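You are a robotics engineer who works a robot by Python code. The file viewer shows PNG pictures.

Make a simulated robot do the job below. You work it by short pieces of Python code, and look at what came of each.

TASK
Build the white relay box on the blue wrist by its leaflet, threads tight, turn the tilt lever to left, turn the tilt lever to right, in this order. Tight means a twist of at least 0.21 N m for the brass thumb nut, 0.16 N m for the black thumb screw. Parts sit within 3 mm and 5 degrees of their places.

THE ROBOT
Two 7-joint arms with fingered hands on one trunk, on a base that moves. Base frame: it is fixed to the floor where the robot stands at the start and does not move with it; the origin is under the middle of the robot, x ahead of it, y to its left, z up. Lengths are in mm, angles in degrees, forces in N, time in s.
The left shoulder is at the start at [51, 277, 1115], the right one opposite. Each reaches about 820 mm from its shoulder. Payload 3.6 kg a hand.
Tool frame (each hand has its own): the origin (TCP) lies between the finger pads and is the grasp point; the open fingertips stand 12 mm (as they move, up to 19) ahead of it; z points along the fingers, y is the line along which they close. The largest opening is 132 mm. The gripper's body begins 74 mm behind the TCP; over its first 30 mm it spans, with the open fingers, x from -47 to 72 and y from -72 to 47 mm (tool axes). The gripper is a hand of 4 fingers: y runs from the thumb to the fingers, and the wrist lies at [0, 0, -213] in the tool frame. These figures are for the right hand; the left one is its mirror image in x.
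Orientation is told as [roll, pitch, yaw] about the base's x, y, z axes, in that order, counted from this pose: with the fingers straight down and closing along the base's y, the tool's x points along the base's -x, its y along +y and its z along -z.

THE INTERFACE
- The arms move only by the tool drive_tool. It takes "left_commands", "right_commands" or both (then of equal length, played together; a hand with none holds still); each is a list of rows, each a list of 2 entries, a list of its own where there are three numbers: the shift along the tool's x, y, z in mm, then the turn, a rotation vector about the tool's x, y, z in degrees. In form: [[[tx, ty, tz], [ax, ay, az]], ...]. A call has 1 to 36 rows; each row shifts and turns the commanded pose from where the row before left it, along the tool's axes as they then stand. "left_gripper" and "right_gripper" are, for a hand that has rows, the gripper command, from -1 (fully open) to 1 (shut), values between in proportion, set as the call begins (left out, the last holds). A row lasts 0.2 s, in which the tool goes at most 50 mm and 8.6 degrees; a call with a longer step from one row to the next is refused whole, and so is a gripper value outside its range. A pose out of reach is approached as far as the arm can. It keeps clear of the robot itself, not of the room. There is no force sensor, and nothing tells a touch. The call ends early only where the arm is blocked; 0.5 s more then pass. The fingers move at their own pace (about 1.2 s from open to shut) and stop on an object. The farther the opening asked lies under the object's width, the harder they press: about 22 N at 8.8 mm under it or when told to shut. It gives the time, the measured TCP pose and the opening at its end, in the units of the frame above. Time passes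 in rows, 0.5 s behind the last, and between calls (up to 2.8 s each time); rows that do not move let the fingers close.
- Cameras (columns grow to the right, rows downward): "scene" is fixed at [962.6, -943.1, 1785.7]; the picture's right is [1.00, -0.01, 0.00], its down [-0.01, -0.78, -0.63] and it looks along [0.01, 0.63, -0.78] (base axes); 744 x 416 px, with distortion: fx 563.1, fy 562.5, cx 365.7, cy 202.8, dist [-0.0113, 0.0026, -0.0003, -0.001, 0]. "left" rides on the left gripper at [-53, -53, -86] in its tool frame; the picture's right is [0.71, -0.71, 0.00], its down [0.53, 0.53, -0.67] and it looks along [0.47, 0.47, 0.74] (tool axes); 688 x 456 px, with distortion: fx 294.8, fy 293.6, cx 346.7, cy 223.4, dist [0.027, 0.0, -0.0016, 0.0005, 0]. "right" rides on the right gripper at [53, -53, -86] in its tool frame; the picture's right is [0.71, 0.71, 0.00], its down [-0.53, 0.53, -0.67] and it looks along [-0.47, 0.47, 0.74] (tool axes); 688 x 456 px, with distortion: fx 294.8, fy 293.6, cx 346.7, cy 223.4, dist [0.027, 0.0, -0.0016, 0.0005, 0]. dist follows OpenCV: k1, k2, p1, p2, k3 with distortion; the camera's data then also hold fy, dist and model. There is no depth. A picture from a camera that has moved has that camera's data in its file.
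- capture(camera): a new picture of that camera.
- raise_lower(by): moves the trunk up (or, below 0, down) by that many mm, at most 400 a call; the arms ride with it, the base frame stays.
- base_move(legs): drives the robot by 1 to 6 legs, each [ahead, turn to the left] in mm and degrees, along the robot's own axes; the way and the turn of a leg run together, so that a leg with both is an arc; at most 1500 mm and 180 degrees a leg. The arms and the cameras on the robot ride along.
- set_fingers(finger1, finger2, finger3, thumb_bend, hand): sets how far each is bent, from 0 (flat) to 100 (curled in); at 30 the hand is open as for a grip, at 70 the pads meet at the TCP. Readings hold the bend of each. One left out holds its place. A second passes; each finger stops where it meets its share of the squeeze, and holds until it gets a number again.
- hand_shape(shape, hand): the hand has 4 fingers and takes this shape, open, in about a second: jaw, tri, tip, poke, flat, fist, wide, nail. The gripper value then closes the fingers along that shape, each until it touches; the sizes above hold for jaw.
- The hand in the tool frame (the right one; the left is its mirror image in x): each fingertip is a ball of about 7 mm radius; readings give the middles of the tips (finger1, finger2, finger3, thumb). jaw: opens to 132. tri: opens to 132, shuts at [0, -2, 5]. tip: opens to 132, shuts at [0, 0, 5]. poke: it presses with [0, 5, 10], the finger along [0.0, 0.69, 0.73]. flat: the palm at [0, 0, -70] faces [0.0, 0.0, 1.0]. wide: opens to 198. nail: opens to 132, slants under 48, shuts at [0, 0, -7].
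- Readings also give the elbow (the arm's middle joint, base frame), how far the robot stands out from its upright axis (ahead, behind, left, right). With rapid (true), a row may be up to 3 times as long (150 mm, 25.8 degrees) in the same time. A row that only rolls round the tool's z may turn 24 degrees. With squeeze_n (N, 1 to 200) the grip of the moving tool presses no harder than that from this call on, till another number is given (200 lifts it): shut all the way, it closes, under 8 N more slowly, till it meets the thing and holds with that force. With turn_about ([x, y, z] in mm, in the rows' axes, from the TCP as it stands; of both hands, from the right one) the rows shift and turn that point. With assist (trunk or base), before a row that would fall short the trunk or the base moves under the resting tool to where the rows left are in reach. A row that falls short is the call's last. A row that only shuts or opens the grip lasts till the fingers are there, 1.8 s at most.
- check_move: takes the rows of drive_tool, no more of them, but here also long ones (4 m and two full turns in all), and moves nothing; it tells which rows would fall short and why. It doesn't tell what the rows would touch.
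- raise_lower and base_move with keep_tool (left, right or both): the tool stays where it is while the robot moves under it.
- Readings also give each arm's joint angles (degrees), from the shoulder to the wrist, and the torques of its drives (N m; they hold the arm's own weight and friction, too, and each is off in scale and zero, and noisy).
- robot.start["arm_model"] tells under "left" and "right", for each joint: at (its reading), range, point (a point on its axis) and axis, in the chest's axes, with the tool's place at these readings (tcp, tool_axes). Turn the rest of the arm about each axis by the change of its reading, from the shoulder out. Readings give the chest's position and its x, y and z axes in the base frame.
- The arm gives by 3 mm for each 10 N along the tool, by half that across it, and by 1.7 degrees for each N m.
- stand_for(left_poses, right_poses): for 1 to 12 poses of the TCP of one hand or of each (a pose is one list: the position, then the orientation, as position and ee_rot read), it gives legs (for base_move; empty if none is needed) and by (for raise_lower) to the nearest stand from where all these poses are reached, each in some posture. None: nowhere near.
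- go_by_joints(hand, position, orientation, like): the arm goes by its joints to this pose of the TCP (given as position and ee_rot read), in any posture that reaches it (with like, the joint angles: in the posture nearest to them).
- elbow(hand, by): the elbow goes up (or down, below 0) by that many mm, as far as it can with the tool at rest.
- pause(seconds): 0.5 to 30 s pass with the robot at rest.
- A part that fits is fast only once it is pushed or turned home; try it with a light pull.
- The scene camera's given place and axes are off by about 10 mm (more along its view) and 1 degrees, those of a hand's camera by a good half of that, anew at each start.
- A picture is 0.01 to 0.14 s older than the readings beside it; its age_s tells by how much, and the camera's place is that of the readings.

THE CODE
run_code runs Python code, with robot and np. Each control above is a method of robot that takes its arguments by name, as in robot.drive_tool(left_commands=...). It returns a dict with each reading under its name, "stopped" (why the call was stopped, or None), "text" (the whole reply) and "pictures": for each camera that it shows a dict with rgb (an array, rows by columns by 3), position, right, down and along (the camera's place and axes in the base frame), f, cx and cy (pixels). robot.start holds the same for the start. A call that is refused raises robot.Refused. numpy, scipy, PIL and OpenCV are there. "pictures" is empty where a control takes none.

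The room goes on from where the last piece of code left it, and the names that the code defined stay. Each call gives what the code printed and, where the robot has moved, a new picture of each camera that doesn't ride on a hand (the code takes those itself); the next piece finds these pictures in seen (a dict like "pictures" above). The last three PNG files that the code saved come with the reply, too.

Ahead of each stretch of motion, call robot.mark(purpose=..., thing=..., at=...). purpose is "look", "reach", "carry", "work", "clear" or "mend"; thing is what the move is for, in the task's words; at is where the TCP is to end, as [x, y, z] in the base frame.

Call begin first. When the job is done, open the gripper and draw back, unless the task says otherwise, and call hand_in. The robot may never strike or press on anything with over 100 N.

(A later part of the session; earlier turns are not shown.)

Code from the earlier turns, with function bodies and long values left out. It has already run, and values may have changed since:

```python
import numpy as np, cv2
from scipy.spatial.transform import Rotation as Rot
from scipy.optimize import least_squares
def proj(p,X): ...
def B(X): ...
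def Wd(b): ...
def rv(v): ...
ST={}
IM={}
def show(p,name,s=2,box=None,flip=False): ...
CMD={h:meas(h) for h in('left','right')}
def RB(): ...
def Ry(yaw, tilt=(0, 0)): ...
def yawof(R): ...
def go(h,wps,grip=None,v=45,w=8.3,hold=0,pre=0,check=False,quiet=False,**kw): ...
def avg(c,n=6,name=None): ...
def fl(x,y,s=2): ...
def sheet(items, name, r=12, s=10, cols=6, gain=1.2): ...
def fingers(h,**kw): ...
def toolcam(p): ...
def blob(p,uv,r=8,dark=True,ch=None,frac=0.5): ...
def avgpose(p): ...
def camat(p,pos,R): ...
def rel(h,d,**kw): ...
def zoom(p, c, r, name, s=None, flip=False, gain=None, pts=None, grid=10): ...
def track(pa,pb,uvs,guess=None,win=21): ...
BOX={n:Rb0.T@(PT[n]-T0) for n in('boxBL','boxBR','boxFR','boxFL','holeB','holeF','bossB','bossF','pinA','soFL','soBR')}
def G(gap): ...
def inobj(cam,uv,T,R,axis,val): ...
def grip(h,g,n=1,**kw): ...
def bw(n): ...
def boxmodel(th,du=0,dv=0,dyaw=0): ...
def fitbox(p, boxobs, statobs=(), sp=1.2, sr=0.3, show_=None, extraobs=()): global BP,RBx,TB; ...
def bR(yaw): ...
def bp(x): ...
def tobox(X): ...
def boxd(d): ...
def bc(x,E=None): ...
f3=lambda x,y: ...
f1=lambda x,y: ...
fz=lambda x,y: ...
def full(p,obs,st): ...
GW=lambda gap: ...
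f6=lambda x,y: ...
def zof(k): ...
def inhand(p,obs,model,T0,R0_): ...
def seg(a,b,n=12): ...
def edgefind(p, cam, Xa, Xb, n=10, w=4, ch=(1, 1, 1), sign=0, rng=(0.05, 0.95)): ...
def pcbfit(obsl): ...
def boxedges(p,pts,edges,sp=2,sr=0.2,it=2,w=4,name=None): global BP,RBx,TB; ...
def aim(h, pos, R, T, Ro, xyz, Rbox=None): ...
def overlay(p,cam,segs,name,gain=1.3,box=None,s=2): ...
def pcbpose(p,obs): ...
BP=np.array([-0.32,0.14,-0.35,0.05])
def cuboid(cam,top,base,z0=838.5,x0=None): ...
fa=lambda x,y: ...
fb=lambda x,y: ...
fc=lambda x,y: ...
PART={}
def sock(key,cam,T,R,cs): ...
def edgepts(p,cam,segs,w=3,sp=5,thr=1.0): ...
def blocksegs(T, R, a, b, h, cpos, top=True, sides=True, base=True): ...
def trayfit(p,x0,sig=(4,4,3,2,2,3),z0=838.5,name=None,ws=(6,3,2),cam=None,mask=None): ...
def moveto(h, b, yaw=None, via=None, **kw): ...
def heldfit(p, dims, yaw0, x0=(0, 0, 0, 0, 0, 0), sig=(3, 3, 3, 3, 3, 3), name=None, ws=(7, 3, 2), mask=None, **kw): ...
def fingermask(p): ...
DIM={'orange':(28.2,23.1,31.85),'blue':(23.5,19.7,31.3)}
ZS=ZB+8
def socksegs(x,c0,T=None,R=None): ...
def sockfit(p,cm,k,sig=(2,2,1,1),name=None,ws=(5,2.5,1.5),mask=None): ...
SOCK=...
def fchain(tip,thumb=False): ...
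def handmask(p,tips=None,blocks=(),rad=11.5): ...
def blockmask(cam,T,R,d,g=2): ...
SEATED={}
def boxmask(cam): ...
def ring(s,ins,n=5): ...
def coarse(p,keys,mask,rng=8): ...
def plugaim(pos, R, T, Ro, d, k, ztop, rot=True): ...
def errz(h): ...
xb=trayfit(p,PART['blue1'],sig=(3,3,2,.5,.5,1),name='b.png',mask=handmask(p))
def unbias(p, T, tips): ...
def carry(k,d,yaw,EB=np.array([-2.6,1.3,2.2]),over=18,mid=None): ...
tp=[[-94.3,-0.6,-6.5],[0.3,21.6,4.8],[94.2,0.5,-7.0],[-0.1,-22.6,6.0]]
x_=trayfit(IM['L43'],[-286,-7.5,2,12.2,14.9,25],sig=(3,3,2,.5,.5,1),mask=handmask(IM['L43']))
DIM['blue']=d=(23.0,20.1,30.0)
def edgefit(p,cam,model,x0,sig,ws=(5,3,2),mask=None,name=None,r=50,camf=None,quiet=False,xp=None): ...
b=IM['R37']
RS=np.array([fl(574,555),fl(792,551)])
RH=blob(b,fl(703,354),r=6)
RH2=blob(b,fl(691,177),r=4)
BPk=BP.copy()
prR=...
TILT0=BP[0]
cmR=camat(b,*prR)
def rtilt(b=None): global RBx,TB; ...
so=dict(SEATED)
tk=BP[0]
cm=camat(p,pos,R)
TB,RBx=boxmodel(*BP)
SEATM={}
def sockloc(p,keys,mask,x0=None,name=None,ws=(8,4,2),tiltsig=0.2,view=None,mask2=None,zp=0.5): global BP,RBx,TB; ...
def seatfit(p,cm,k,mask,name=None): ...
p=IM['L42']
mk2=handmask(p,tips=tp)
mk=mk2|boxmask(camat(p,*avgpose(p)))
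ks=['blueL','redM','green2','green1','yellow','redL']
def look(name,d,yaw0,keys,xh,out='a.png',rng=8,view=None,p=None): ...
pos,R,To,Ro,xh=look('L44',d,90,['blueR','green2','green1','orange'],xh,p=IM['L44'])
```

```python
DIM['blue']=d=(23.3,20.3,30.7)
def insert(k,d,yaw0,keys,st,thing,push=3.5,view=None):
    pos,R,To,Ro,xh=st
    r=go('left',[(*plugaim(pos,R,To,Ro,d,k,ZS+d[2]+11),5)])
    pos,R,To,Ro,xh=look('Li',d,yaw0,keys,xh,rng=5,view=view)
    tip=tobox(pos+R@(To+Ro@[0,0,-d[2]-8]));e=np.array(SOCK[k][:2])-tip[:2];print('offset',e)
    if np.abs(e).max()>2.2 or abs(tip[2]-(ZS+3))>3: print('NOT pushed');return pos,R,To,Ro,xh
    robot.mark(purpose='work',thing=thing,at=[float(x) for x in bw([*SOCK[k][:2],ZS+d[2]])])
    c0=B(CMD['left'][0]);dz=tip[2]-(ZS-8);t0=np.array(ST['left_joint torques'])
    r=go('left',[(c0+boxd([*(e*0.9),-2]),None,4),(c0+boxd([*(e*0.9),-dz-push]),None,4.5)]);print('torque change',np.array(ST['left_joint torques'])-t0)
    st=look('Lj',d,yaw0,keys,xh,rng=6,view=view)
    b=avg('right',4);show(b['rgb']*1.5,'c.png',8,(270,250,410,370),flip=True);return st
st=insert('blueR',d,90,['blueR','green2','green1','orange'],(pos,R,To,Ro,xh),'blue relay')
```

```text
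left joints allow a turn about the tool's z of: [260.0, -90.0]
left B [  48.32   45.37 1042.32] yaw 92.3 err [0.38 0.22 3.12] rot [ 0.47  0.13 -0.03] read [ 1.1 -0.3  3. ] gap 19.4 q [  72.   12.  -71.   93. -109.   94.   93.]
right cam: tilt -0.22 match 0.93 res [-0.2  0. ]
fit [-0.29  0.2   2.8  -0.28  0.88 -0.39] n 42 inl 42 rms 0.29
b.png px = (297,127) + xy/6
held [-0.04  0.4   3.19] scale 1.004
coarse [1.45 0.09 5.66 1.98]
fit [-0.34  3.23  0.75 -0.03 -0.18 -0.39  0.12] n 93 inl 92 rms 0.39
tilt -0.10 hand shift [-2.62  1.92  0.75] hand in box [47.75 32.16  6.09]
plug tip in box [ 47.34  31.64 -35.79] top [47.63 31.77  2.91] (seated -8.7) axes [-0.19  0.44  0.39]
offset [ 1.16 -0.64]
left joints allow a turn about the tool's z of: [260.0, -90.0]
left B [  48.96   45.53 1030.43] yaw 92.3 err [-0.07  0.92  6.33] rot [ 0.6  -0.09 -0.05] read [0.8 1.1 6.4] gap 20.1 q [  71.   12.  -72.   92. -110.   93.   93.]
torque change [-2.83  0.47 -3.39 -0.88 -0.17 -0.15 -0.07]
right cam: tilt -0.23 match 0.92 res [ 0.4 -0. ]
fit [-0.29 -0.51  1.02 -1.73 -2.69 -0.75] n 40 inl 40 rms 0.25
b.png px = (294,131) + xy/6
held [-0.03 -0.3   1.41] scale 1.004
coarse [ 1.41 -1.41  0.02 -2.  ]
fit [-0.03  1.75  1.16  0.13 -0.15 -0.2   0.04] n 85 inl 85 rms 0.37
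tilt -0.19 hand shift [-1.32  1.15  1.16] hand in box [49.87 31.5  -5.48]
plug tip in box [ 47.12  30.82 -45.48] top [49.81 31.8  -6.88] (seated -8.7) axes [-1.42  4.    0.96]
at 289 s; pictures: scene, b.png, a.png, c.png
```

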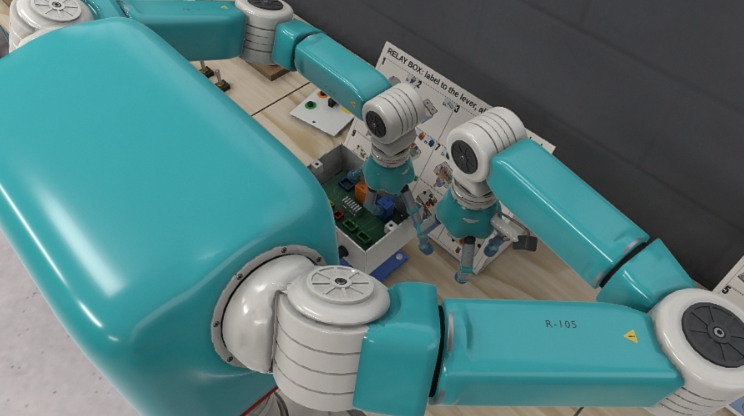

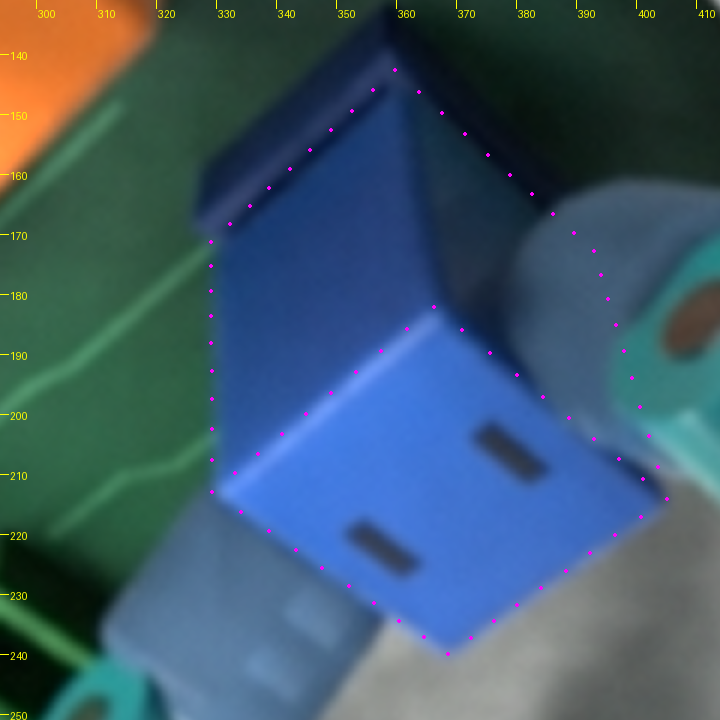

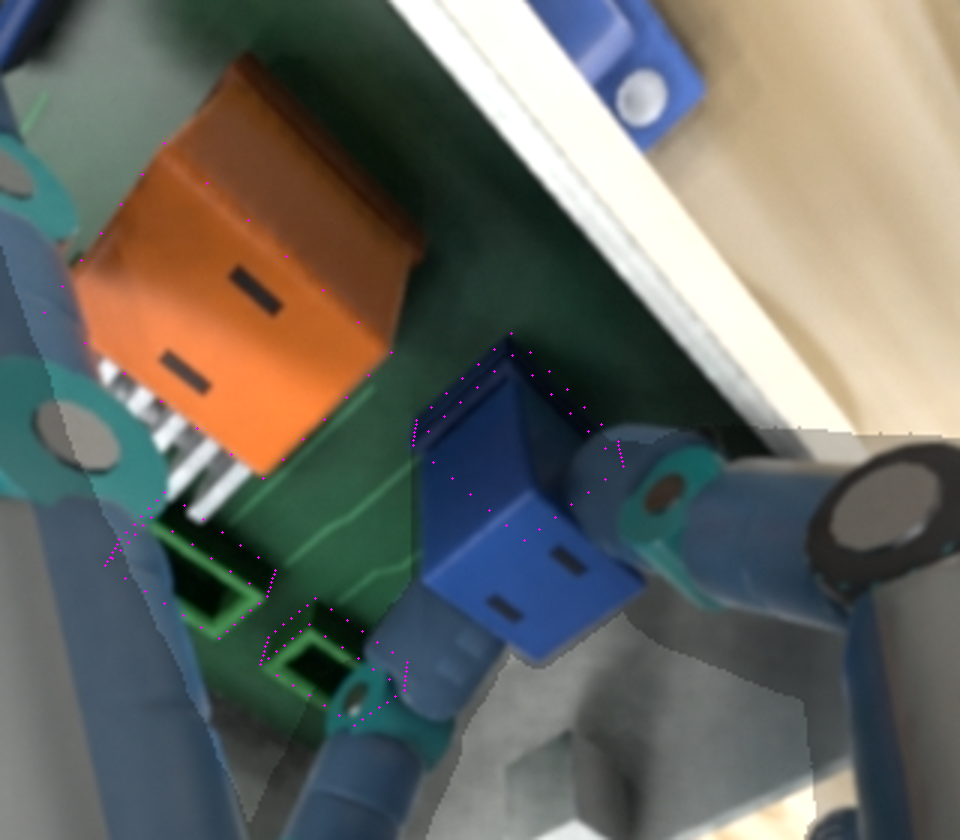

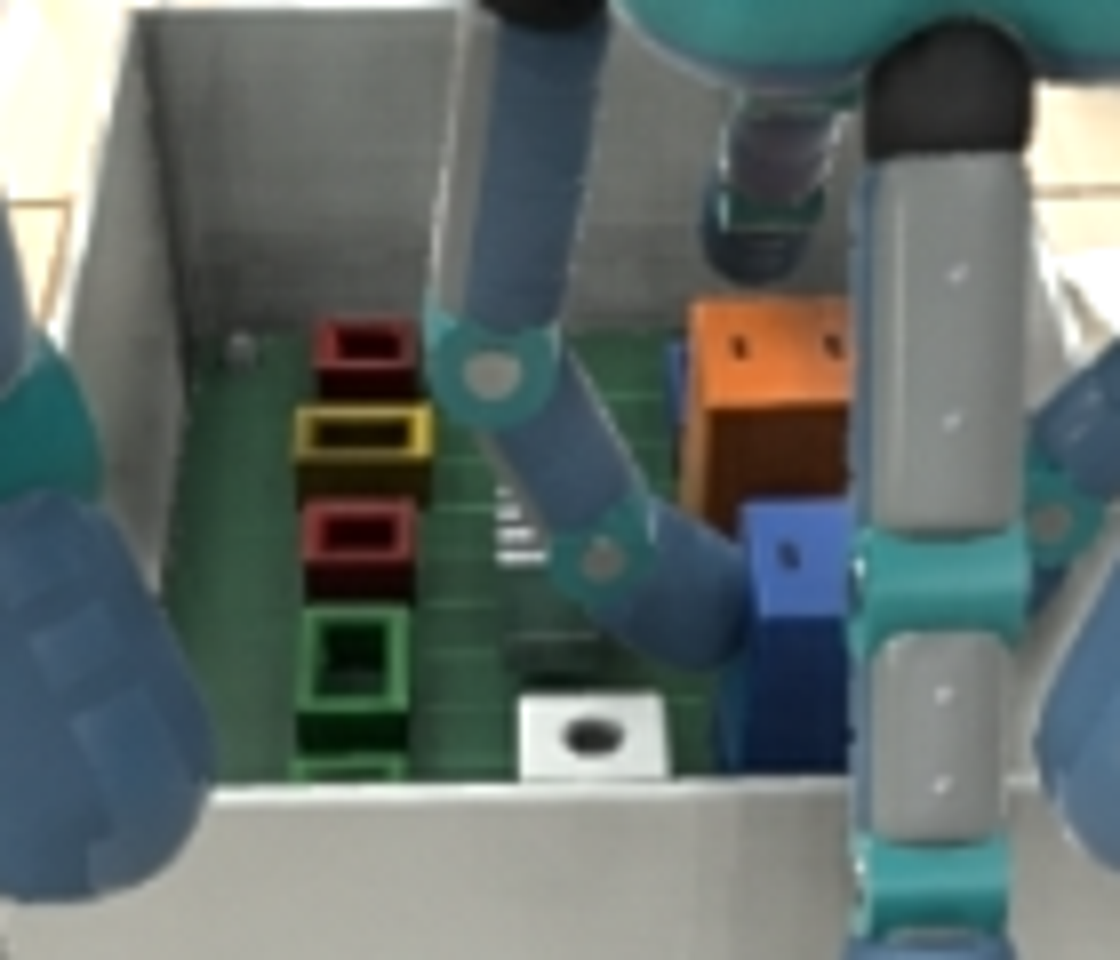

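```python
def rightpress(k,d,yaw0,keys,st,dz=3.5,view=None):
    pos,R,To,Ro,xh=st;ax=(RBx.T@R@Ro)[:,2];e=-ax[:2]*(d[2]-1);print('shift',e)
    c0=B(CMD['left'][0]);r=go('left',[(c0+boxd([*e,-0.5]),None,3),(c0+boxd([*e,-dz]),None,3.5)]);print('torque',ST['left_joint torques'])
    return look('Lk',d,yaw0,keys,xh,rng=5,view=view)
kk=['blueR','green2','green1','orange']
st=rightpress('blueR',d,90,kk,st,4.5)
```

```text
shift [-2.06 -0.75]
left joints allow a turn about the tool's z of: [270.0, -90.0]
left B [  47.41   45.78 1027.64] yaw 92.3 err [0.4  1.99 8.04] rot [ 0.84 -0.07 -0.09] read [0.4 1.5 9.1] gap 20.6 q [  70.   12.  -73.   92. -110.   93.   93.]
torque [7.43, 1.99, 2.54, 0.59, 0.11, -0.02, -0.11]
right cam: tilt -0.18 match 0.93 res [ 0.3 -0. ]
fit [-1.   -0.49 -0.29 -0.6  -0.24 -0.6 ] n 41 inl 41 rms 0.32
b.png px = (295,131) + xy/6
held [-0.04  0.3   1.17] scale 1.016
coarse [ 1.44 -1.41  0.02 -0.  ]
fit [-0.91  0.97  1.87  0.13 -0.16 -0.26  0.08] n 87 inl 87 rms 0.39
tilt -0.10 hand shift [-1.33 -0.03  1.87] hand in box [48.05 30.62 -7.48]
plug tip in box [ 47.    30.3  -47.34] top [47.99 30.33 -8.65] (seated -8.7) axes [-0.04  1.46  0.67]
at 290 s; pictures: scene, b.png, a.png
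```

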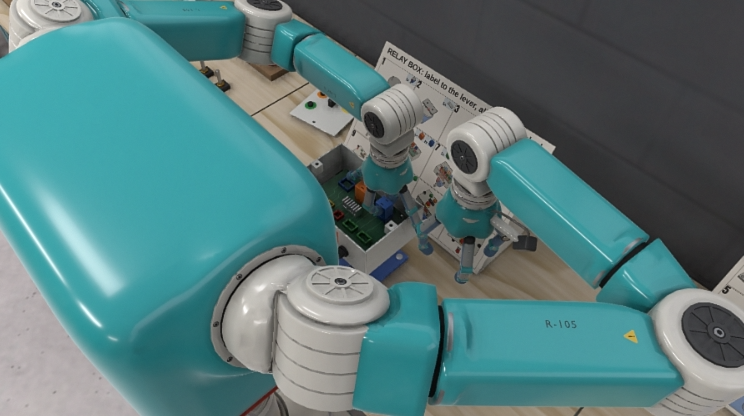

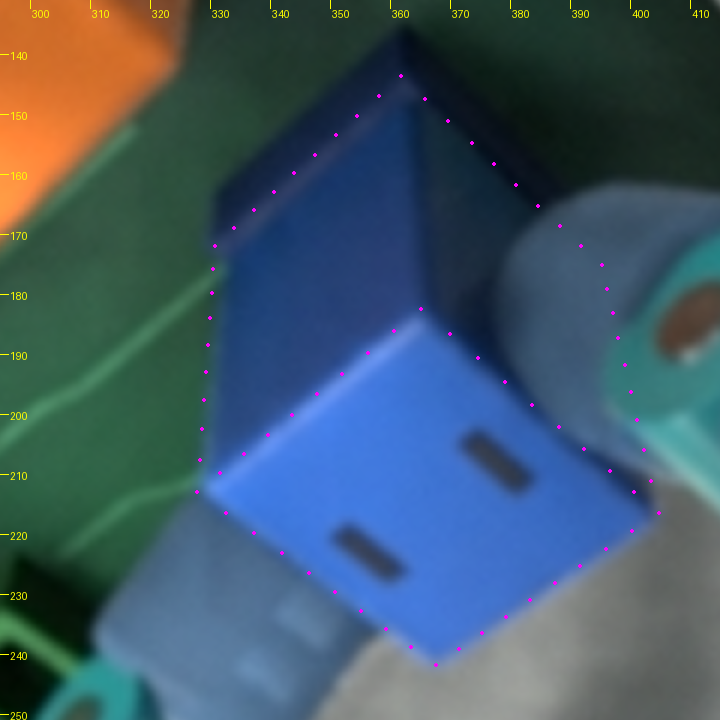

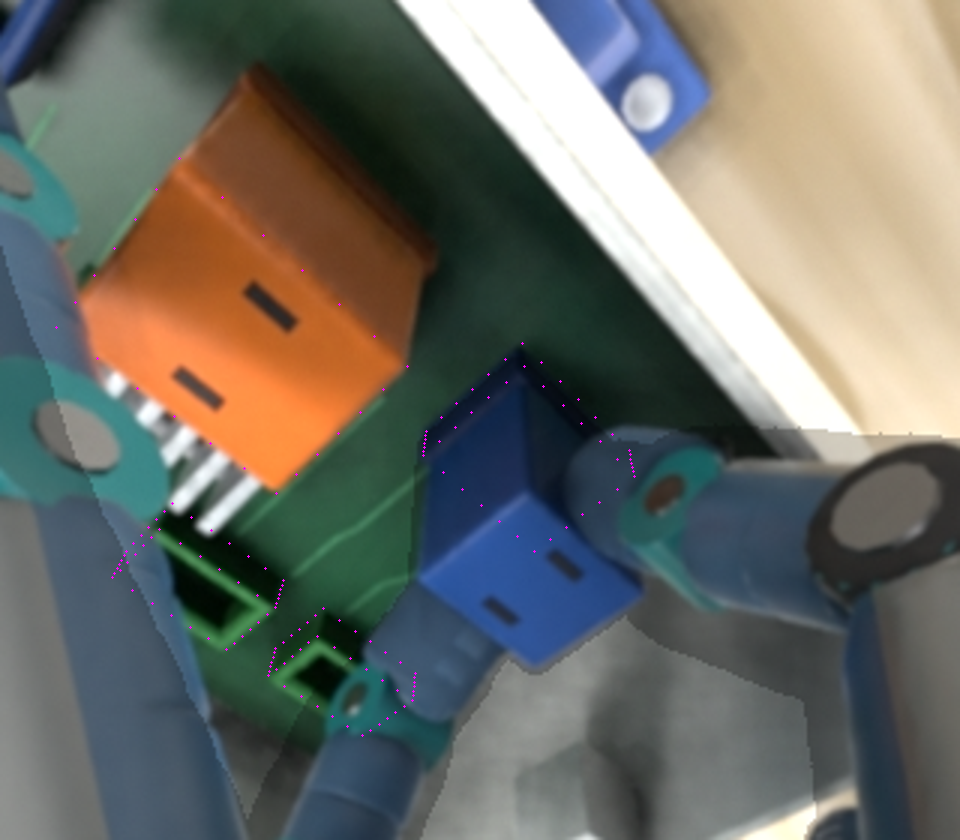

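```python
def pull(efree=2.8,extra=2.0,c=(355,165)):
    pa=avg('left',3);e=errz('left');t0=np.array(ST['left_joint torques'])
    r=rel('left',boxd([0,0,(e-efree)*1.42+extra]),v=7);print('torque',ST['left_joint torques'],'err z %.1f'%errz('left'));pb=avg('left',3)
    sheet([('press',pa,c),('pull',pb,c)],'b.png',r=45,s=6,cols=2);return pb
pb=pull();rtilt()
```

```text
left joints allow a turn about the tool's z of: [270.0, -90.0]
left B [  48.11   45.23 1031.11] yaw 92.3 err [1.12 1.44 1.31] rot [ 0.5   0.02 -0.06] read [1.9 1.  1.7] gap 19.7 q [  71.   12.  -72.   93. -110.   93.   93.]
torque [12.35, 3.26, 9.32, 2.01, 0.28, 0.46, -0.15] err z 1.5
right cam: tilt -0.19 match 0.94 res [-0.2  0. ]
at 291 s; pictures: scene, b.png
```

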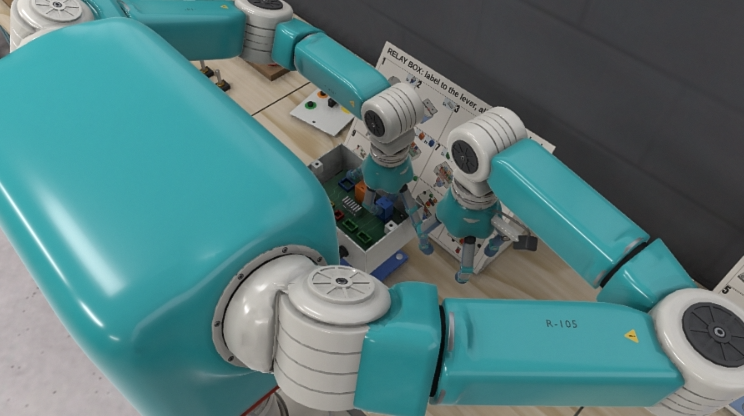

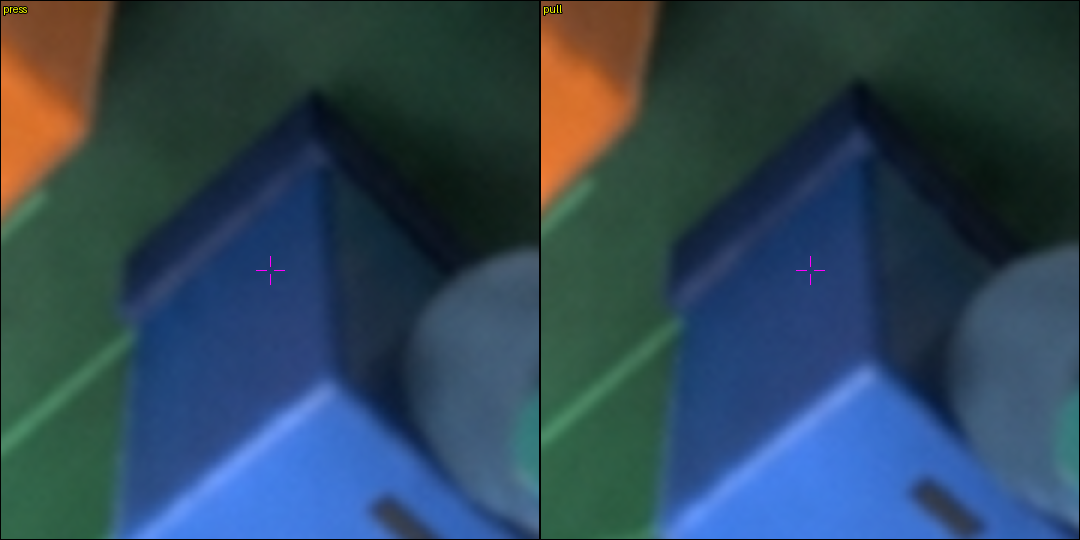

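```python
SEATED['blueR']=DIM['blue']
def goto_tray(x,yaw,gap,hover=31,mid=None,thing='',first=True):
    c0=B(CMD['left'][0]);y0=yawof(CMD['left'][1]);top=838.5+x[5];E=np.array([0.2,0.8,1.6])
    if first:
        robot.mark(purpose='clear',thing=thing[0],at=[float(v) for v in CMD['left'][0]+[0,0,40]])
        go('left',[(c0+boxd([0,0,-1.5]),None),(c0+boxd([0,0,8]),None,10),(c0+boxd([0,0,42]),None,34)],grip=G(gap),quiet=True)
    robot.mark(purpose='reach',thing=thing[1],at=[float(v) for v in Wd((x[0],x[1],top))])
    t=np.array([x[0],x[1],top+hover])-E
    W_=mid or [((min(c0[0]-70,-100),36,1084),y0),((-225,28,1062),y0),((t[0]*0.7-75,t[1]+14,985),yaw)]
    r=go('left',W_+[(t+[3,0,28],yaw,42),(t,yaw,28)]);p=avg('left',4,'Lt')
    return trayfit(p,x,sig=(3,3,2,.4,.4,.8),name='c.png',mask=handmask(p),ws=(5,3,2))
x_=goto_tray(PART['blue2'],92.2,31,thing=('blue relay','blue relay'))
r=moveto('left',(x_[0]+0.2,x_[1],869.0),90+x_[2],via=12,v=19)
r=grip('left',G(13),squeeze_n=10)
robot.mark(purpose='carry',thing='blue relay',at=[float(x) for x in bw([-48.5,31,-8])])
r=carry('blueL',d,90,EB=np.array([-1.8,1.3,3.0]),mid=[((-405,0,965),92,40),((-300,24,1052),92)]);print(ST['left_fingertips'])
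kk=['blueL','redM','yellow','redL','green1','orange']
st=look('L45',d,90,kk,np.array([-0.7,0,1,0,0,0]))
```

```text
left joints allow a turn about the tool's z of: [270.0, -80.0]
left joints allow a turn about the tool's z of: [220.0, -130.0]
left B [-430.28  -12.18  900.35] yaw 92.3 err [-0.12  1.13  1.66] rot [ 0.39 -0.11  0.12] read [0.6 0.2 1.7] gap 31.9 q [  26.   82.  -66.  110. -114.   55.   43.]
fit [-428.86  -12.19    2.84   23.1    20.06   29.84] n 46 inl 42 rms 0.39
c.png px = (309,109) + xy/8
left joints allow a turn about the tool's z of: [240.0, -180.0]
left B [-428.17  -11.15  868.63] yaw 92.8 err [0.37 2.18 1.28] rot [0.45 0.12 0.06] read [1.1 0.4 1.9] gap 31.9 q [  25.   77.  -67.  106. -117.   54.   44.]
left t 299.1 gap 19.1 [15.0, 65.0, 17.0, 65.0] [[-88.4, -0.6, -2.0], [0.7, 16.0, 4.0], [85.6, 0.4, -1.0], [0.6, -14.0, 5.0]]
left joints allow a turn about the tool's z of: [270.0, -90.0]
left B [ -50.18   44.39 1046.16] yaw 92.3 err [-1.23  1.84  2.12] rot [0.43 0.18 0.37] read [-0.1  1.5  2.3] gap 18.7 q [  65.   30.  -69.  111. -110.   94.   92.]
[[-76.5, 0.2, 4.0], [0.7, 16.0, 4.0], [78.6, 0.0, 3.1], [0.6, -14.0, 5.0]]
right cam: tilt -0.14 match 0.98 res [-0.2  0. ]
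fit [-2.23  1.11 -0.96  1.09  2.27  0.66] n 43 inl 43 rms 0.26
b.png px = (295,133) + xy/6
held [-1.49  1.75  0.17] scale 1.013
coarse [ 1.84 -1.35  4.27  1.99]
fit [-0.94  2.53  0.83  0.05  0.   -0.34 -0.03] n 122 inl 120 rms 0.38
tilt -0.17 hand shift [-2.51  1.    0.83] hand in box [-50.45  33.61  10.24]
plug tip in box [-50.52  32.9  -28.6 ] top [-51.94  31.86  10.06] (seated -8.7) axes [ 1.56 -2.09 -0.64]
at 304 s; pictures: scene, c.png, b.png, a.png
```

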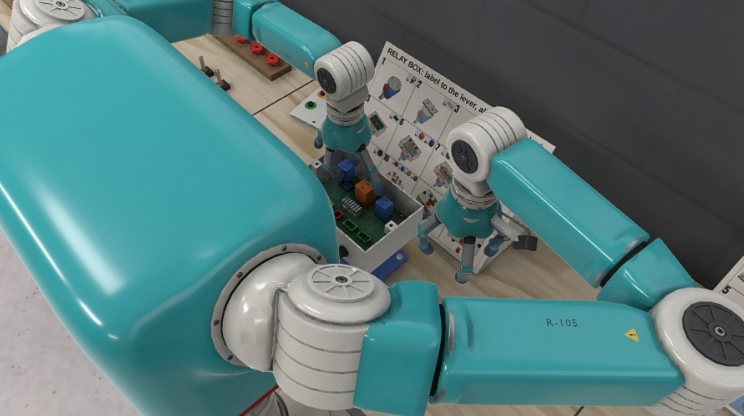

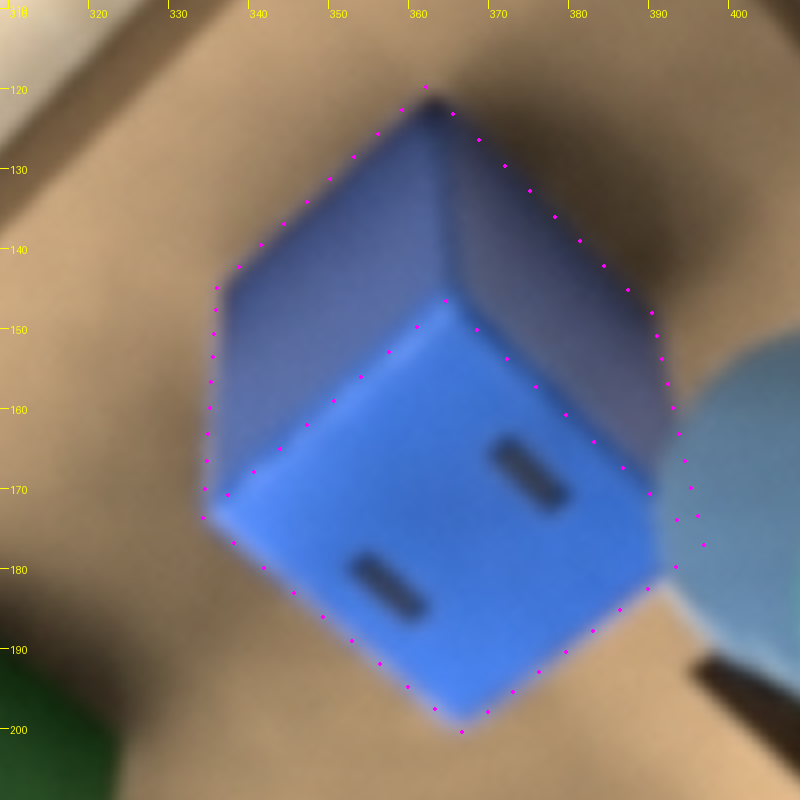

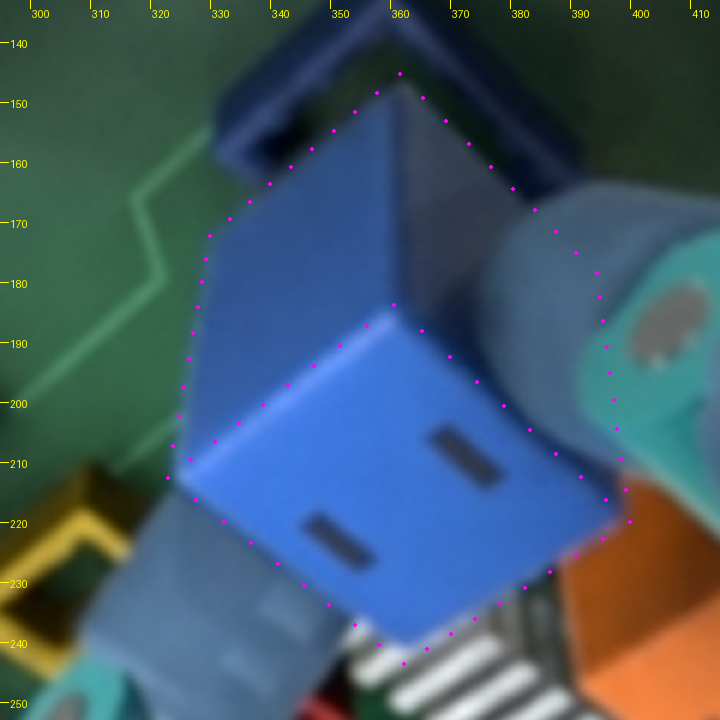

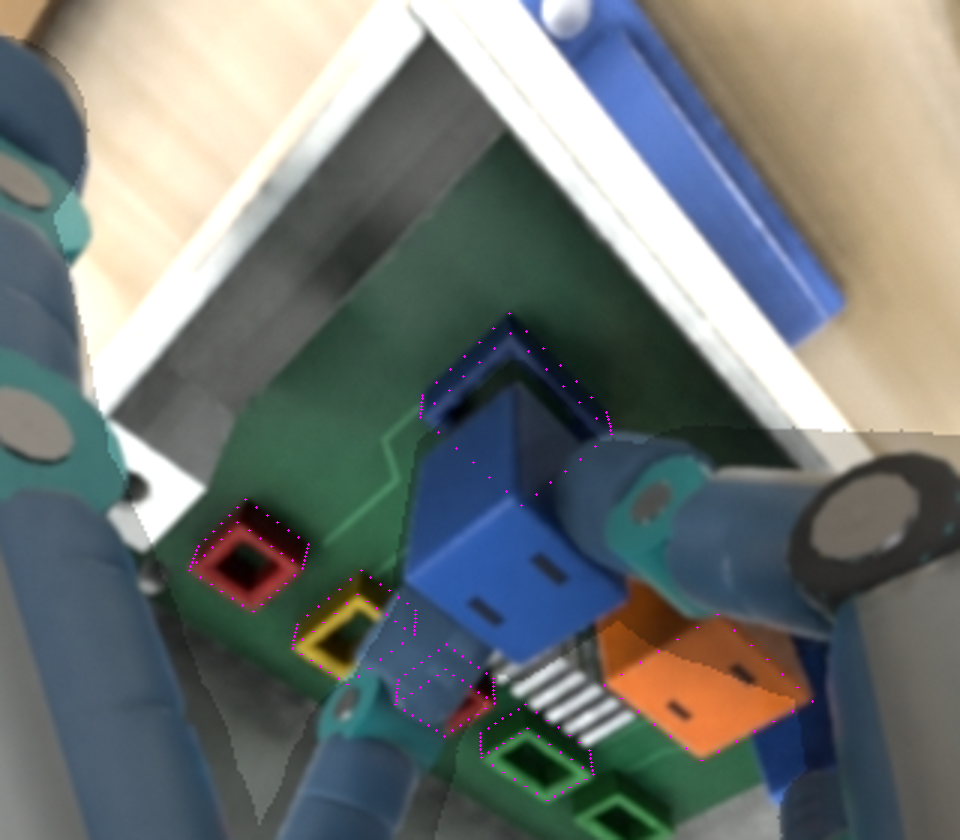

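```python
r=fingers('left',finger1=0,finger3=0)
st=look('L46',d,90,kk,st[4])
SOCK_true=dict(SOCK)
def insert(k,d,yaw0,keys,st,thing,push=3.5,view=None,bias=(0,0)):
    pos,R,To,Ro,xh=st;t_=plugaim(pos,R,To,Ro,d,k,ZS+d[2]+11)
    r=go('left',[(t_[0]+boxd([*bias,0]),t_[1],5)])
    pos,R,To,Ro,xh=look('Li',d,yaw0,keys,xh,rng=5,view=view)
    tip=tobox(pos+R@(To+Ro@[0,0,-d[2]-8]));top=tobox(pos+R@To);e=np.array(SOCK[k][:2])+bias-(0.65*tip[:2]+0.35*top[:2]);print('offset',e)
    if np.abs(e).max()>2.4 or abs(tip[2]-(ZS+3))>3: print('NOT pushed');return pos,R,To,Ro,xh
    robot.mark(purpose='work',thing=thing,at=[float(x) for x in bw([*SOCK[k][:2],ZS+d[2]])])
    c0=B(CMD['left'][0]);dz=tip[2]-(ZS-8);t0=np.array(ST['left_joint torques'])
    r=go('left',[(c0+boxd([*(e*0.8),-2]),None,4),(c0+boxd([*(e*0.8),-dz-push]),None,4.5)]);print('torque change',np.array(ST['left_joint torques'])-t0)
    st=look('Lj',d,yaw0,keys,xh,rng=6,view=view)
    b=avg('right',4);show(b['rgb']*1.5,'c.png',8,(270,250,410,370),flip=True);return st
st=insert('blueL',d,90,kk,st,'blue relay',bias=(-0.5,-0.1))
```

```text
left bend [11.0, 65.0, 12.0, 65.0] tips [[-91.1, 0.8, -6.0], [0.1, 14.6, 3.3], [89.5, 0.4, -4.4], [0.6, -14.0, 5.0]] gap 78.2
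right cam: tilt -0.15 match 0.98 res [-0.1  0. ]
fit [-2.21  1.09 -0.91  1.45  2.15  0.55] n 42 inl 42 rms 0.31
b.png px = (293,129) + xy/6
held [-2.25  1.05 -0.98] scale 0.999
coarse [ 1.92 -1.39  1.44 -0.01]
fit [-0.99  2.58  0.84  0.02  0.03 -0.33 -0.03] n 118 inl 117 rms 0.38
tilt -0.17 hand shift [-2.58  1.    0.84] hand in box [-50.27  33.41  10.35]
plug tip in box [-51.18  33.61 -27.33] top [-52.52  32.36  11.33] (seated -8.7) axes [ 1.87 -1.97 -0.58]
left joints allow a turn about the tool's z of: [260.0, -90.0]
left B [ -45.27   41.31 1037.6 ] yaw 92.7 err [0.13 0.11 2.69] rot [0.23 0.1  0.17] read [ 0.5 -0.2  3.6] gap 80.5 q [  65.   28.  -70.  108. -108.   95.   92.]
right cam: tilt -0.15 match 0.97 res [-0.3  0. ]
fit [-2.1   1.28 -0.63  1.59  2.02  0.95] n 43 inl 43 rms 0.31
b.png px = (294,131) + xy/6
held [-2.36  1.05 -1.04] scale 0.995
coarse [ 1.97 -1.35  4.27  1.99]
fit [-0.76  3.81  2.01  0.07 -0.12 -0.53 -0.04] n 114 inl 110 rms 0.41
tilt -0.19 hand shift [-3.34  1.99  2.01] hand in box [-46.42  31.38   2.86]
plug tip in box [-48.73  30.41 -34.7 ] top [-48.74  30.35   4.  ] (seated -8.7) axes [ 0.09 -0.01 -0.73]
offset [-0.26  0.51]
left joints allow a turn about the tool's z of: [260.0, -90.0]
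left B [ -46.81   43.17 1027.99] yaw 92.8 err [-1.24  1.56  9.28] rot [ 0.7  -0.8   0.25] read [-0.4  1.6 10.4] gap 83.9 q [  64.   28.  -71.  107. -110.   94.   91.]
torque change [-3.71 -2.11 -6.3  -0.35  0.07 -0.38 -0.01]
right cam: tilt -0.08 match 0.92 res [ 0.4 -0. ]
fit [-1.99  0.42 -2.34  1.02 -0.46  0.4 ] n 44 inl 44 rms 0.25
b.png px = (294,133) + xy/6
held [-1.24  1.05 -1.22] scale 1.013
coarse [ 1.95 -0.67  2.13 -0.  ]
fit [-0.16  2.57  0.61  0.14  0.1  -0.44 -0.11] n 96 inl 92 rms 0.36
tilt -0.19 hand shift [-2.01  1.6   0.61] hand in box [-46.62  32.86  -8.15]
plug tip in box [-49.03  31.72 -45.57] top [-47.83  31.82  -6.88] (seated -8.7) axes [-0.15  1.77 -0.03]
at 307 s; pictures: scene, b.png, a.png, c.png
```

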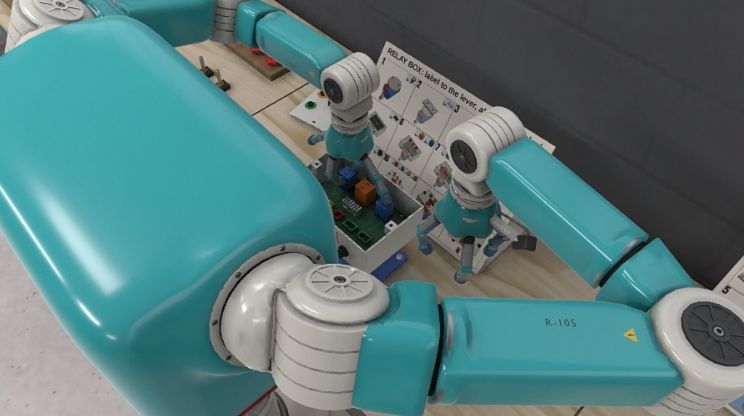

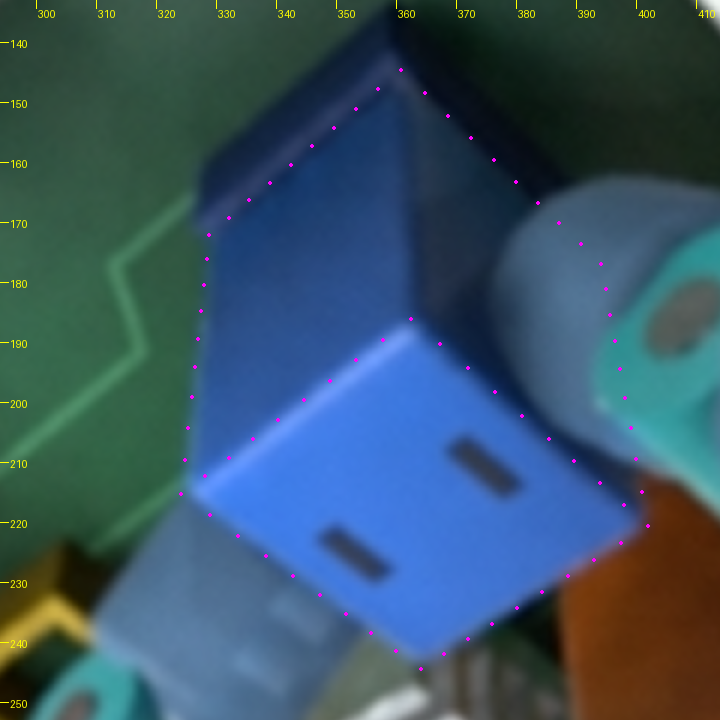

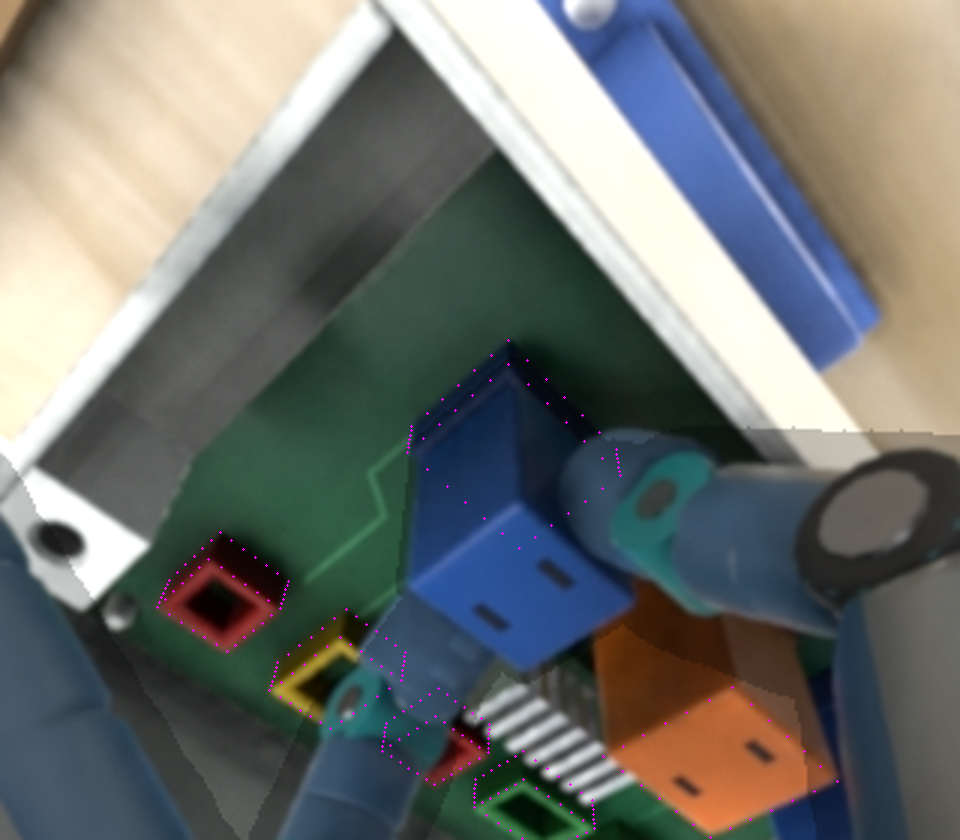

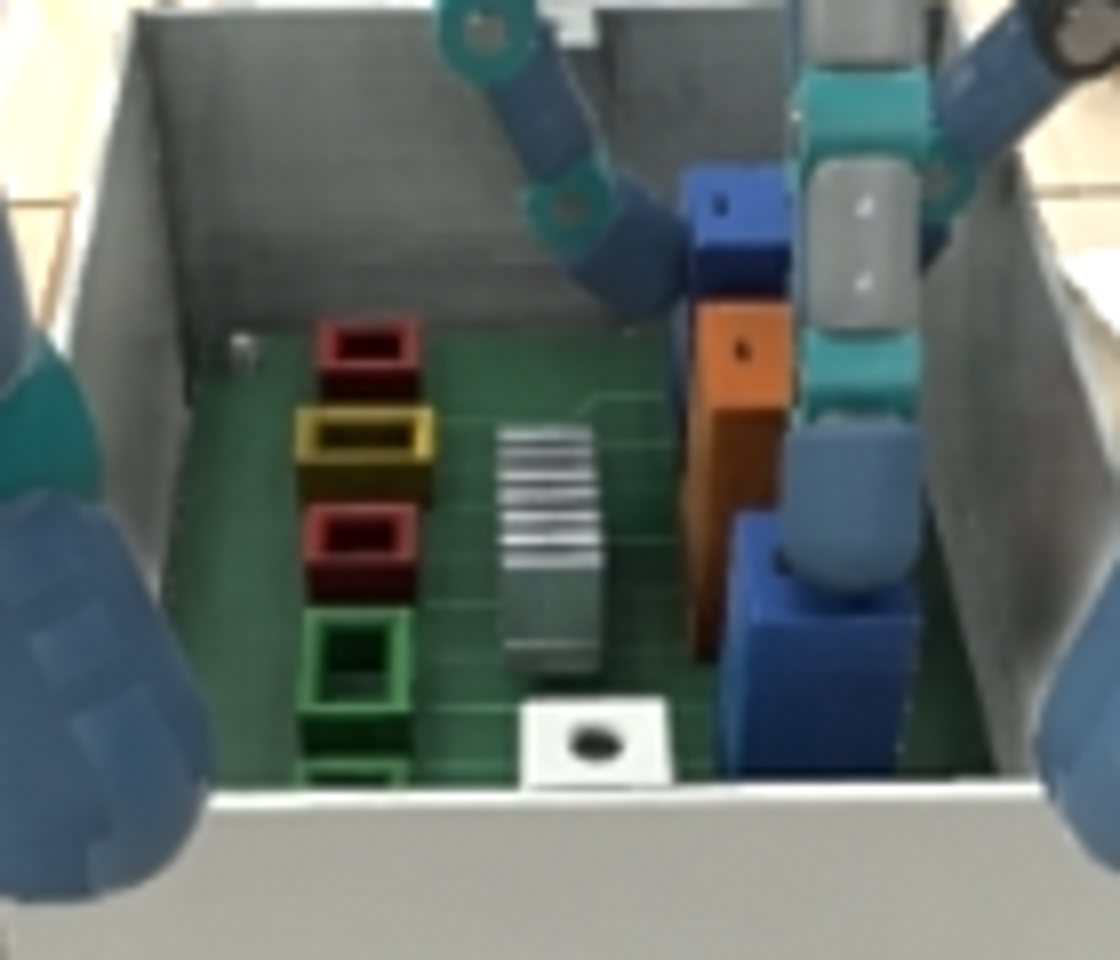

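```python
print(ST['left_fingertips'],ST['left_bend'])
c0=B(CMD['left'][0]);R1=RBx@rv([0,np.radians(-3.2),0])@RBx.T@CMD['left'][1]
r=go('left',[(c0+boxd([-1.2,-0.3,0]),R1,3),(c0+boxd([-1.2,-0.3,-2.5]),R1,3)]);print(ST['left_joint torques'],ST['left_fingertips'])
st=look('Lk',d,90,kk,st[4],rng=5)
b=avg('right',4);show(b['rgb']*1.5,'c.png',8,(270,250,410,370),flip=True)
```

```text
[[-97.5, 0.0, -10.0], [0.1, 14.6, 3.3], [95.6, -0.1, -9.9], [0.6, -14.0, 5.0]] [5.0, 66.0, 6.0, 64.0]
left joints allow a turn about the tool's z of: [260.0, -90.0]
left B [ -46.89   41.67 1023.99] yaw 92.7 err [-0.13  0.41  7.79] rot [ 0.81 -0.3   0.25] read [ 0.1 -0.2  8.3] gap 83.6 q [  62.   30.  -70.  109. -111.   91.   90.]
[8.74, 3.62, 3.74, 0.3, -0.04, 0.01, -0.13] [[-97.5, 0.0, -10.0], [-0.3, 11.6, 1.5], [98.1, 0.5, -10.7], [-0.2, -14.5, 4.5]]
right cam: tilt -0.09 match 0.93 res [ 0.5 -0. ]
fit [-1.12 -0.2  -3.12  1.62 -3.19  0.09] n 36 inl 36 rms 0.33
b.png px = (291,123) + xy/6
held [-1.72 -0.7  -4.01] scale 0.990
coarse [ 1.78 -1.37  2.85 -0.  ]
fit [-0.78  2.84  0.45  0.18  0.02 -0.45 -0.08] n 82 inl 78 rms 0.35
tilt -0.16 hand shift [-2.63  1.33  0.45] hand in box [-47.51  30.98 -12.38]
plug tip in box [-50.53  32.17 -47.1 ] top [-49.32  31.74  -8.42] (seated -8.7) axes [0.65 1.79 0.23]
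at 308 s; pictures: scene, b.png, a.png, c.png
```

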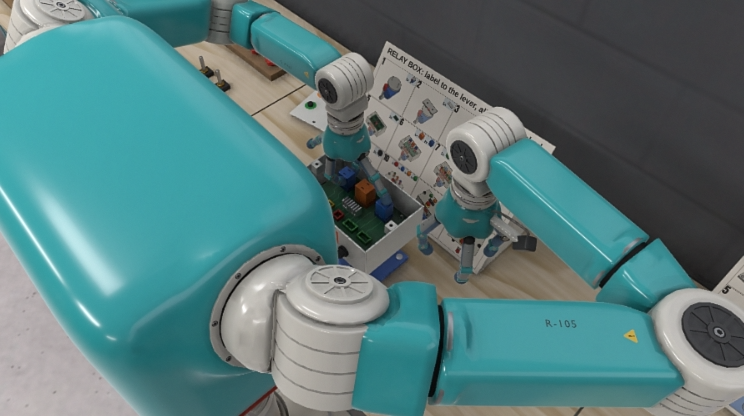

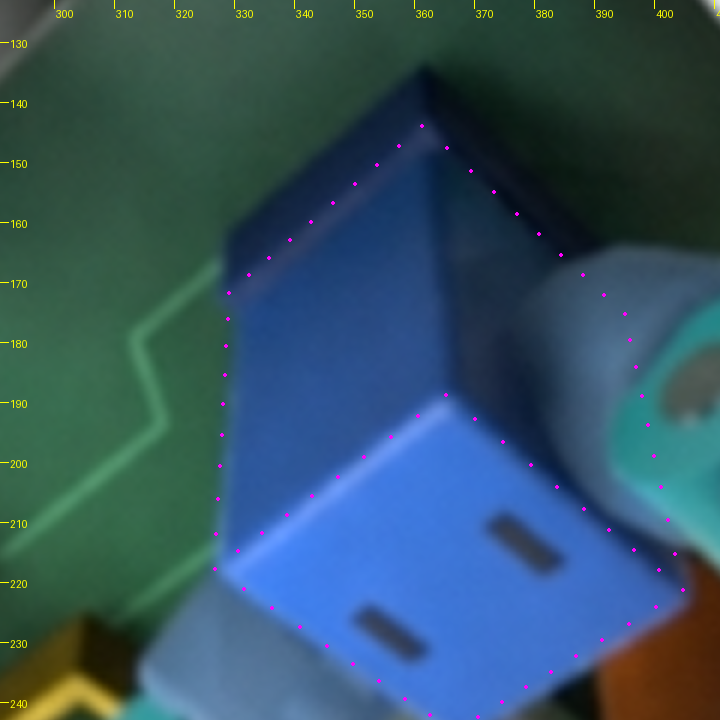

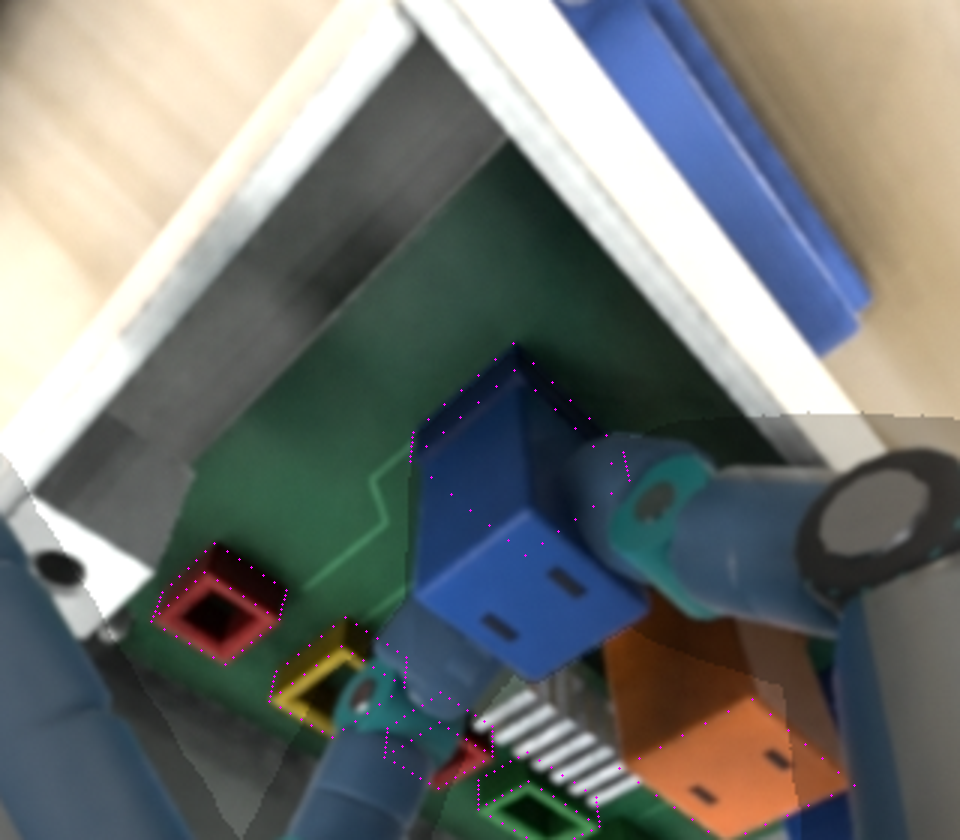

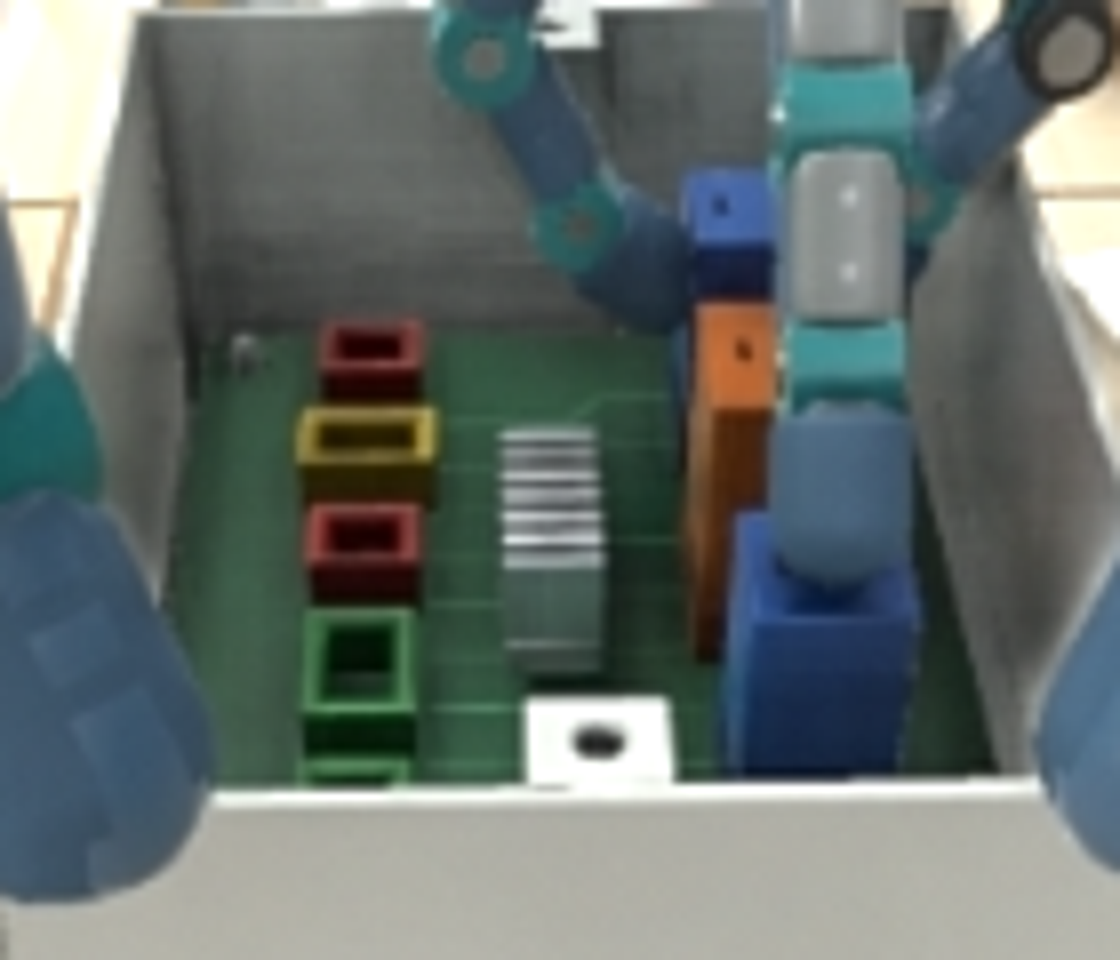

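```python
pb=pull();rtilt();print(ST['left_fingertips'],ST['left_bend'])
b=avg('right',4);show(b['rgb']*1.5,'c.png',8,(270,250,410,370),flip=True)
```

```text
left joints allow a turn about the tool's z of: [260.0, -90.0]
left B [ -46.37   41.63 1025.25] yaw 92.8 err [ 0.41  0.36 -0.4 ] rot [0.33 0.03 0.32] read [ 0.9 -0.6  0.2] gap 83.6 q [  63.   30.  -70.  109. -110.   92.   90.]
torque [12.3, 3.08, 9.96, 1.93, 0.03, 0.21, -0.13] err z -0.1
right cam: tilt -0.15 match 0.98 res [-0.3  0. ]
[[-97.5, 0.0, -10.0], [-0.5, 11.6, 3.5], [98.1, 0.5, -10.7], [0.8, -13.2, 4.2]] [5.0, 69.0, 4.0, 65.0]
at 309 s; pictures: scene, b.png, c.png
```

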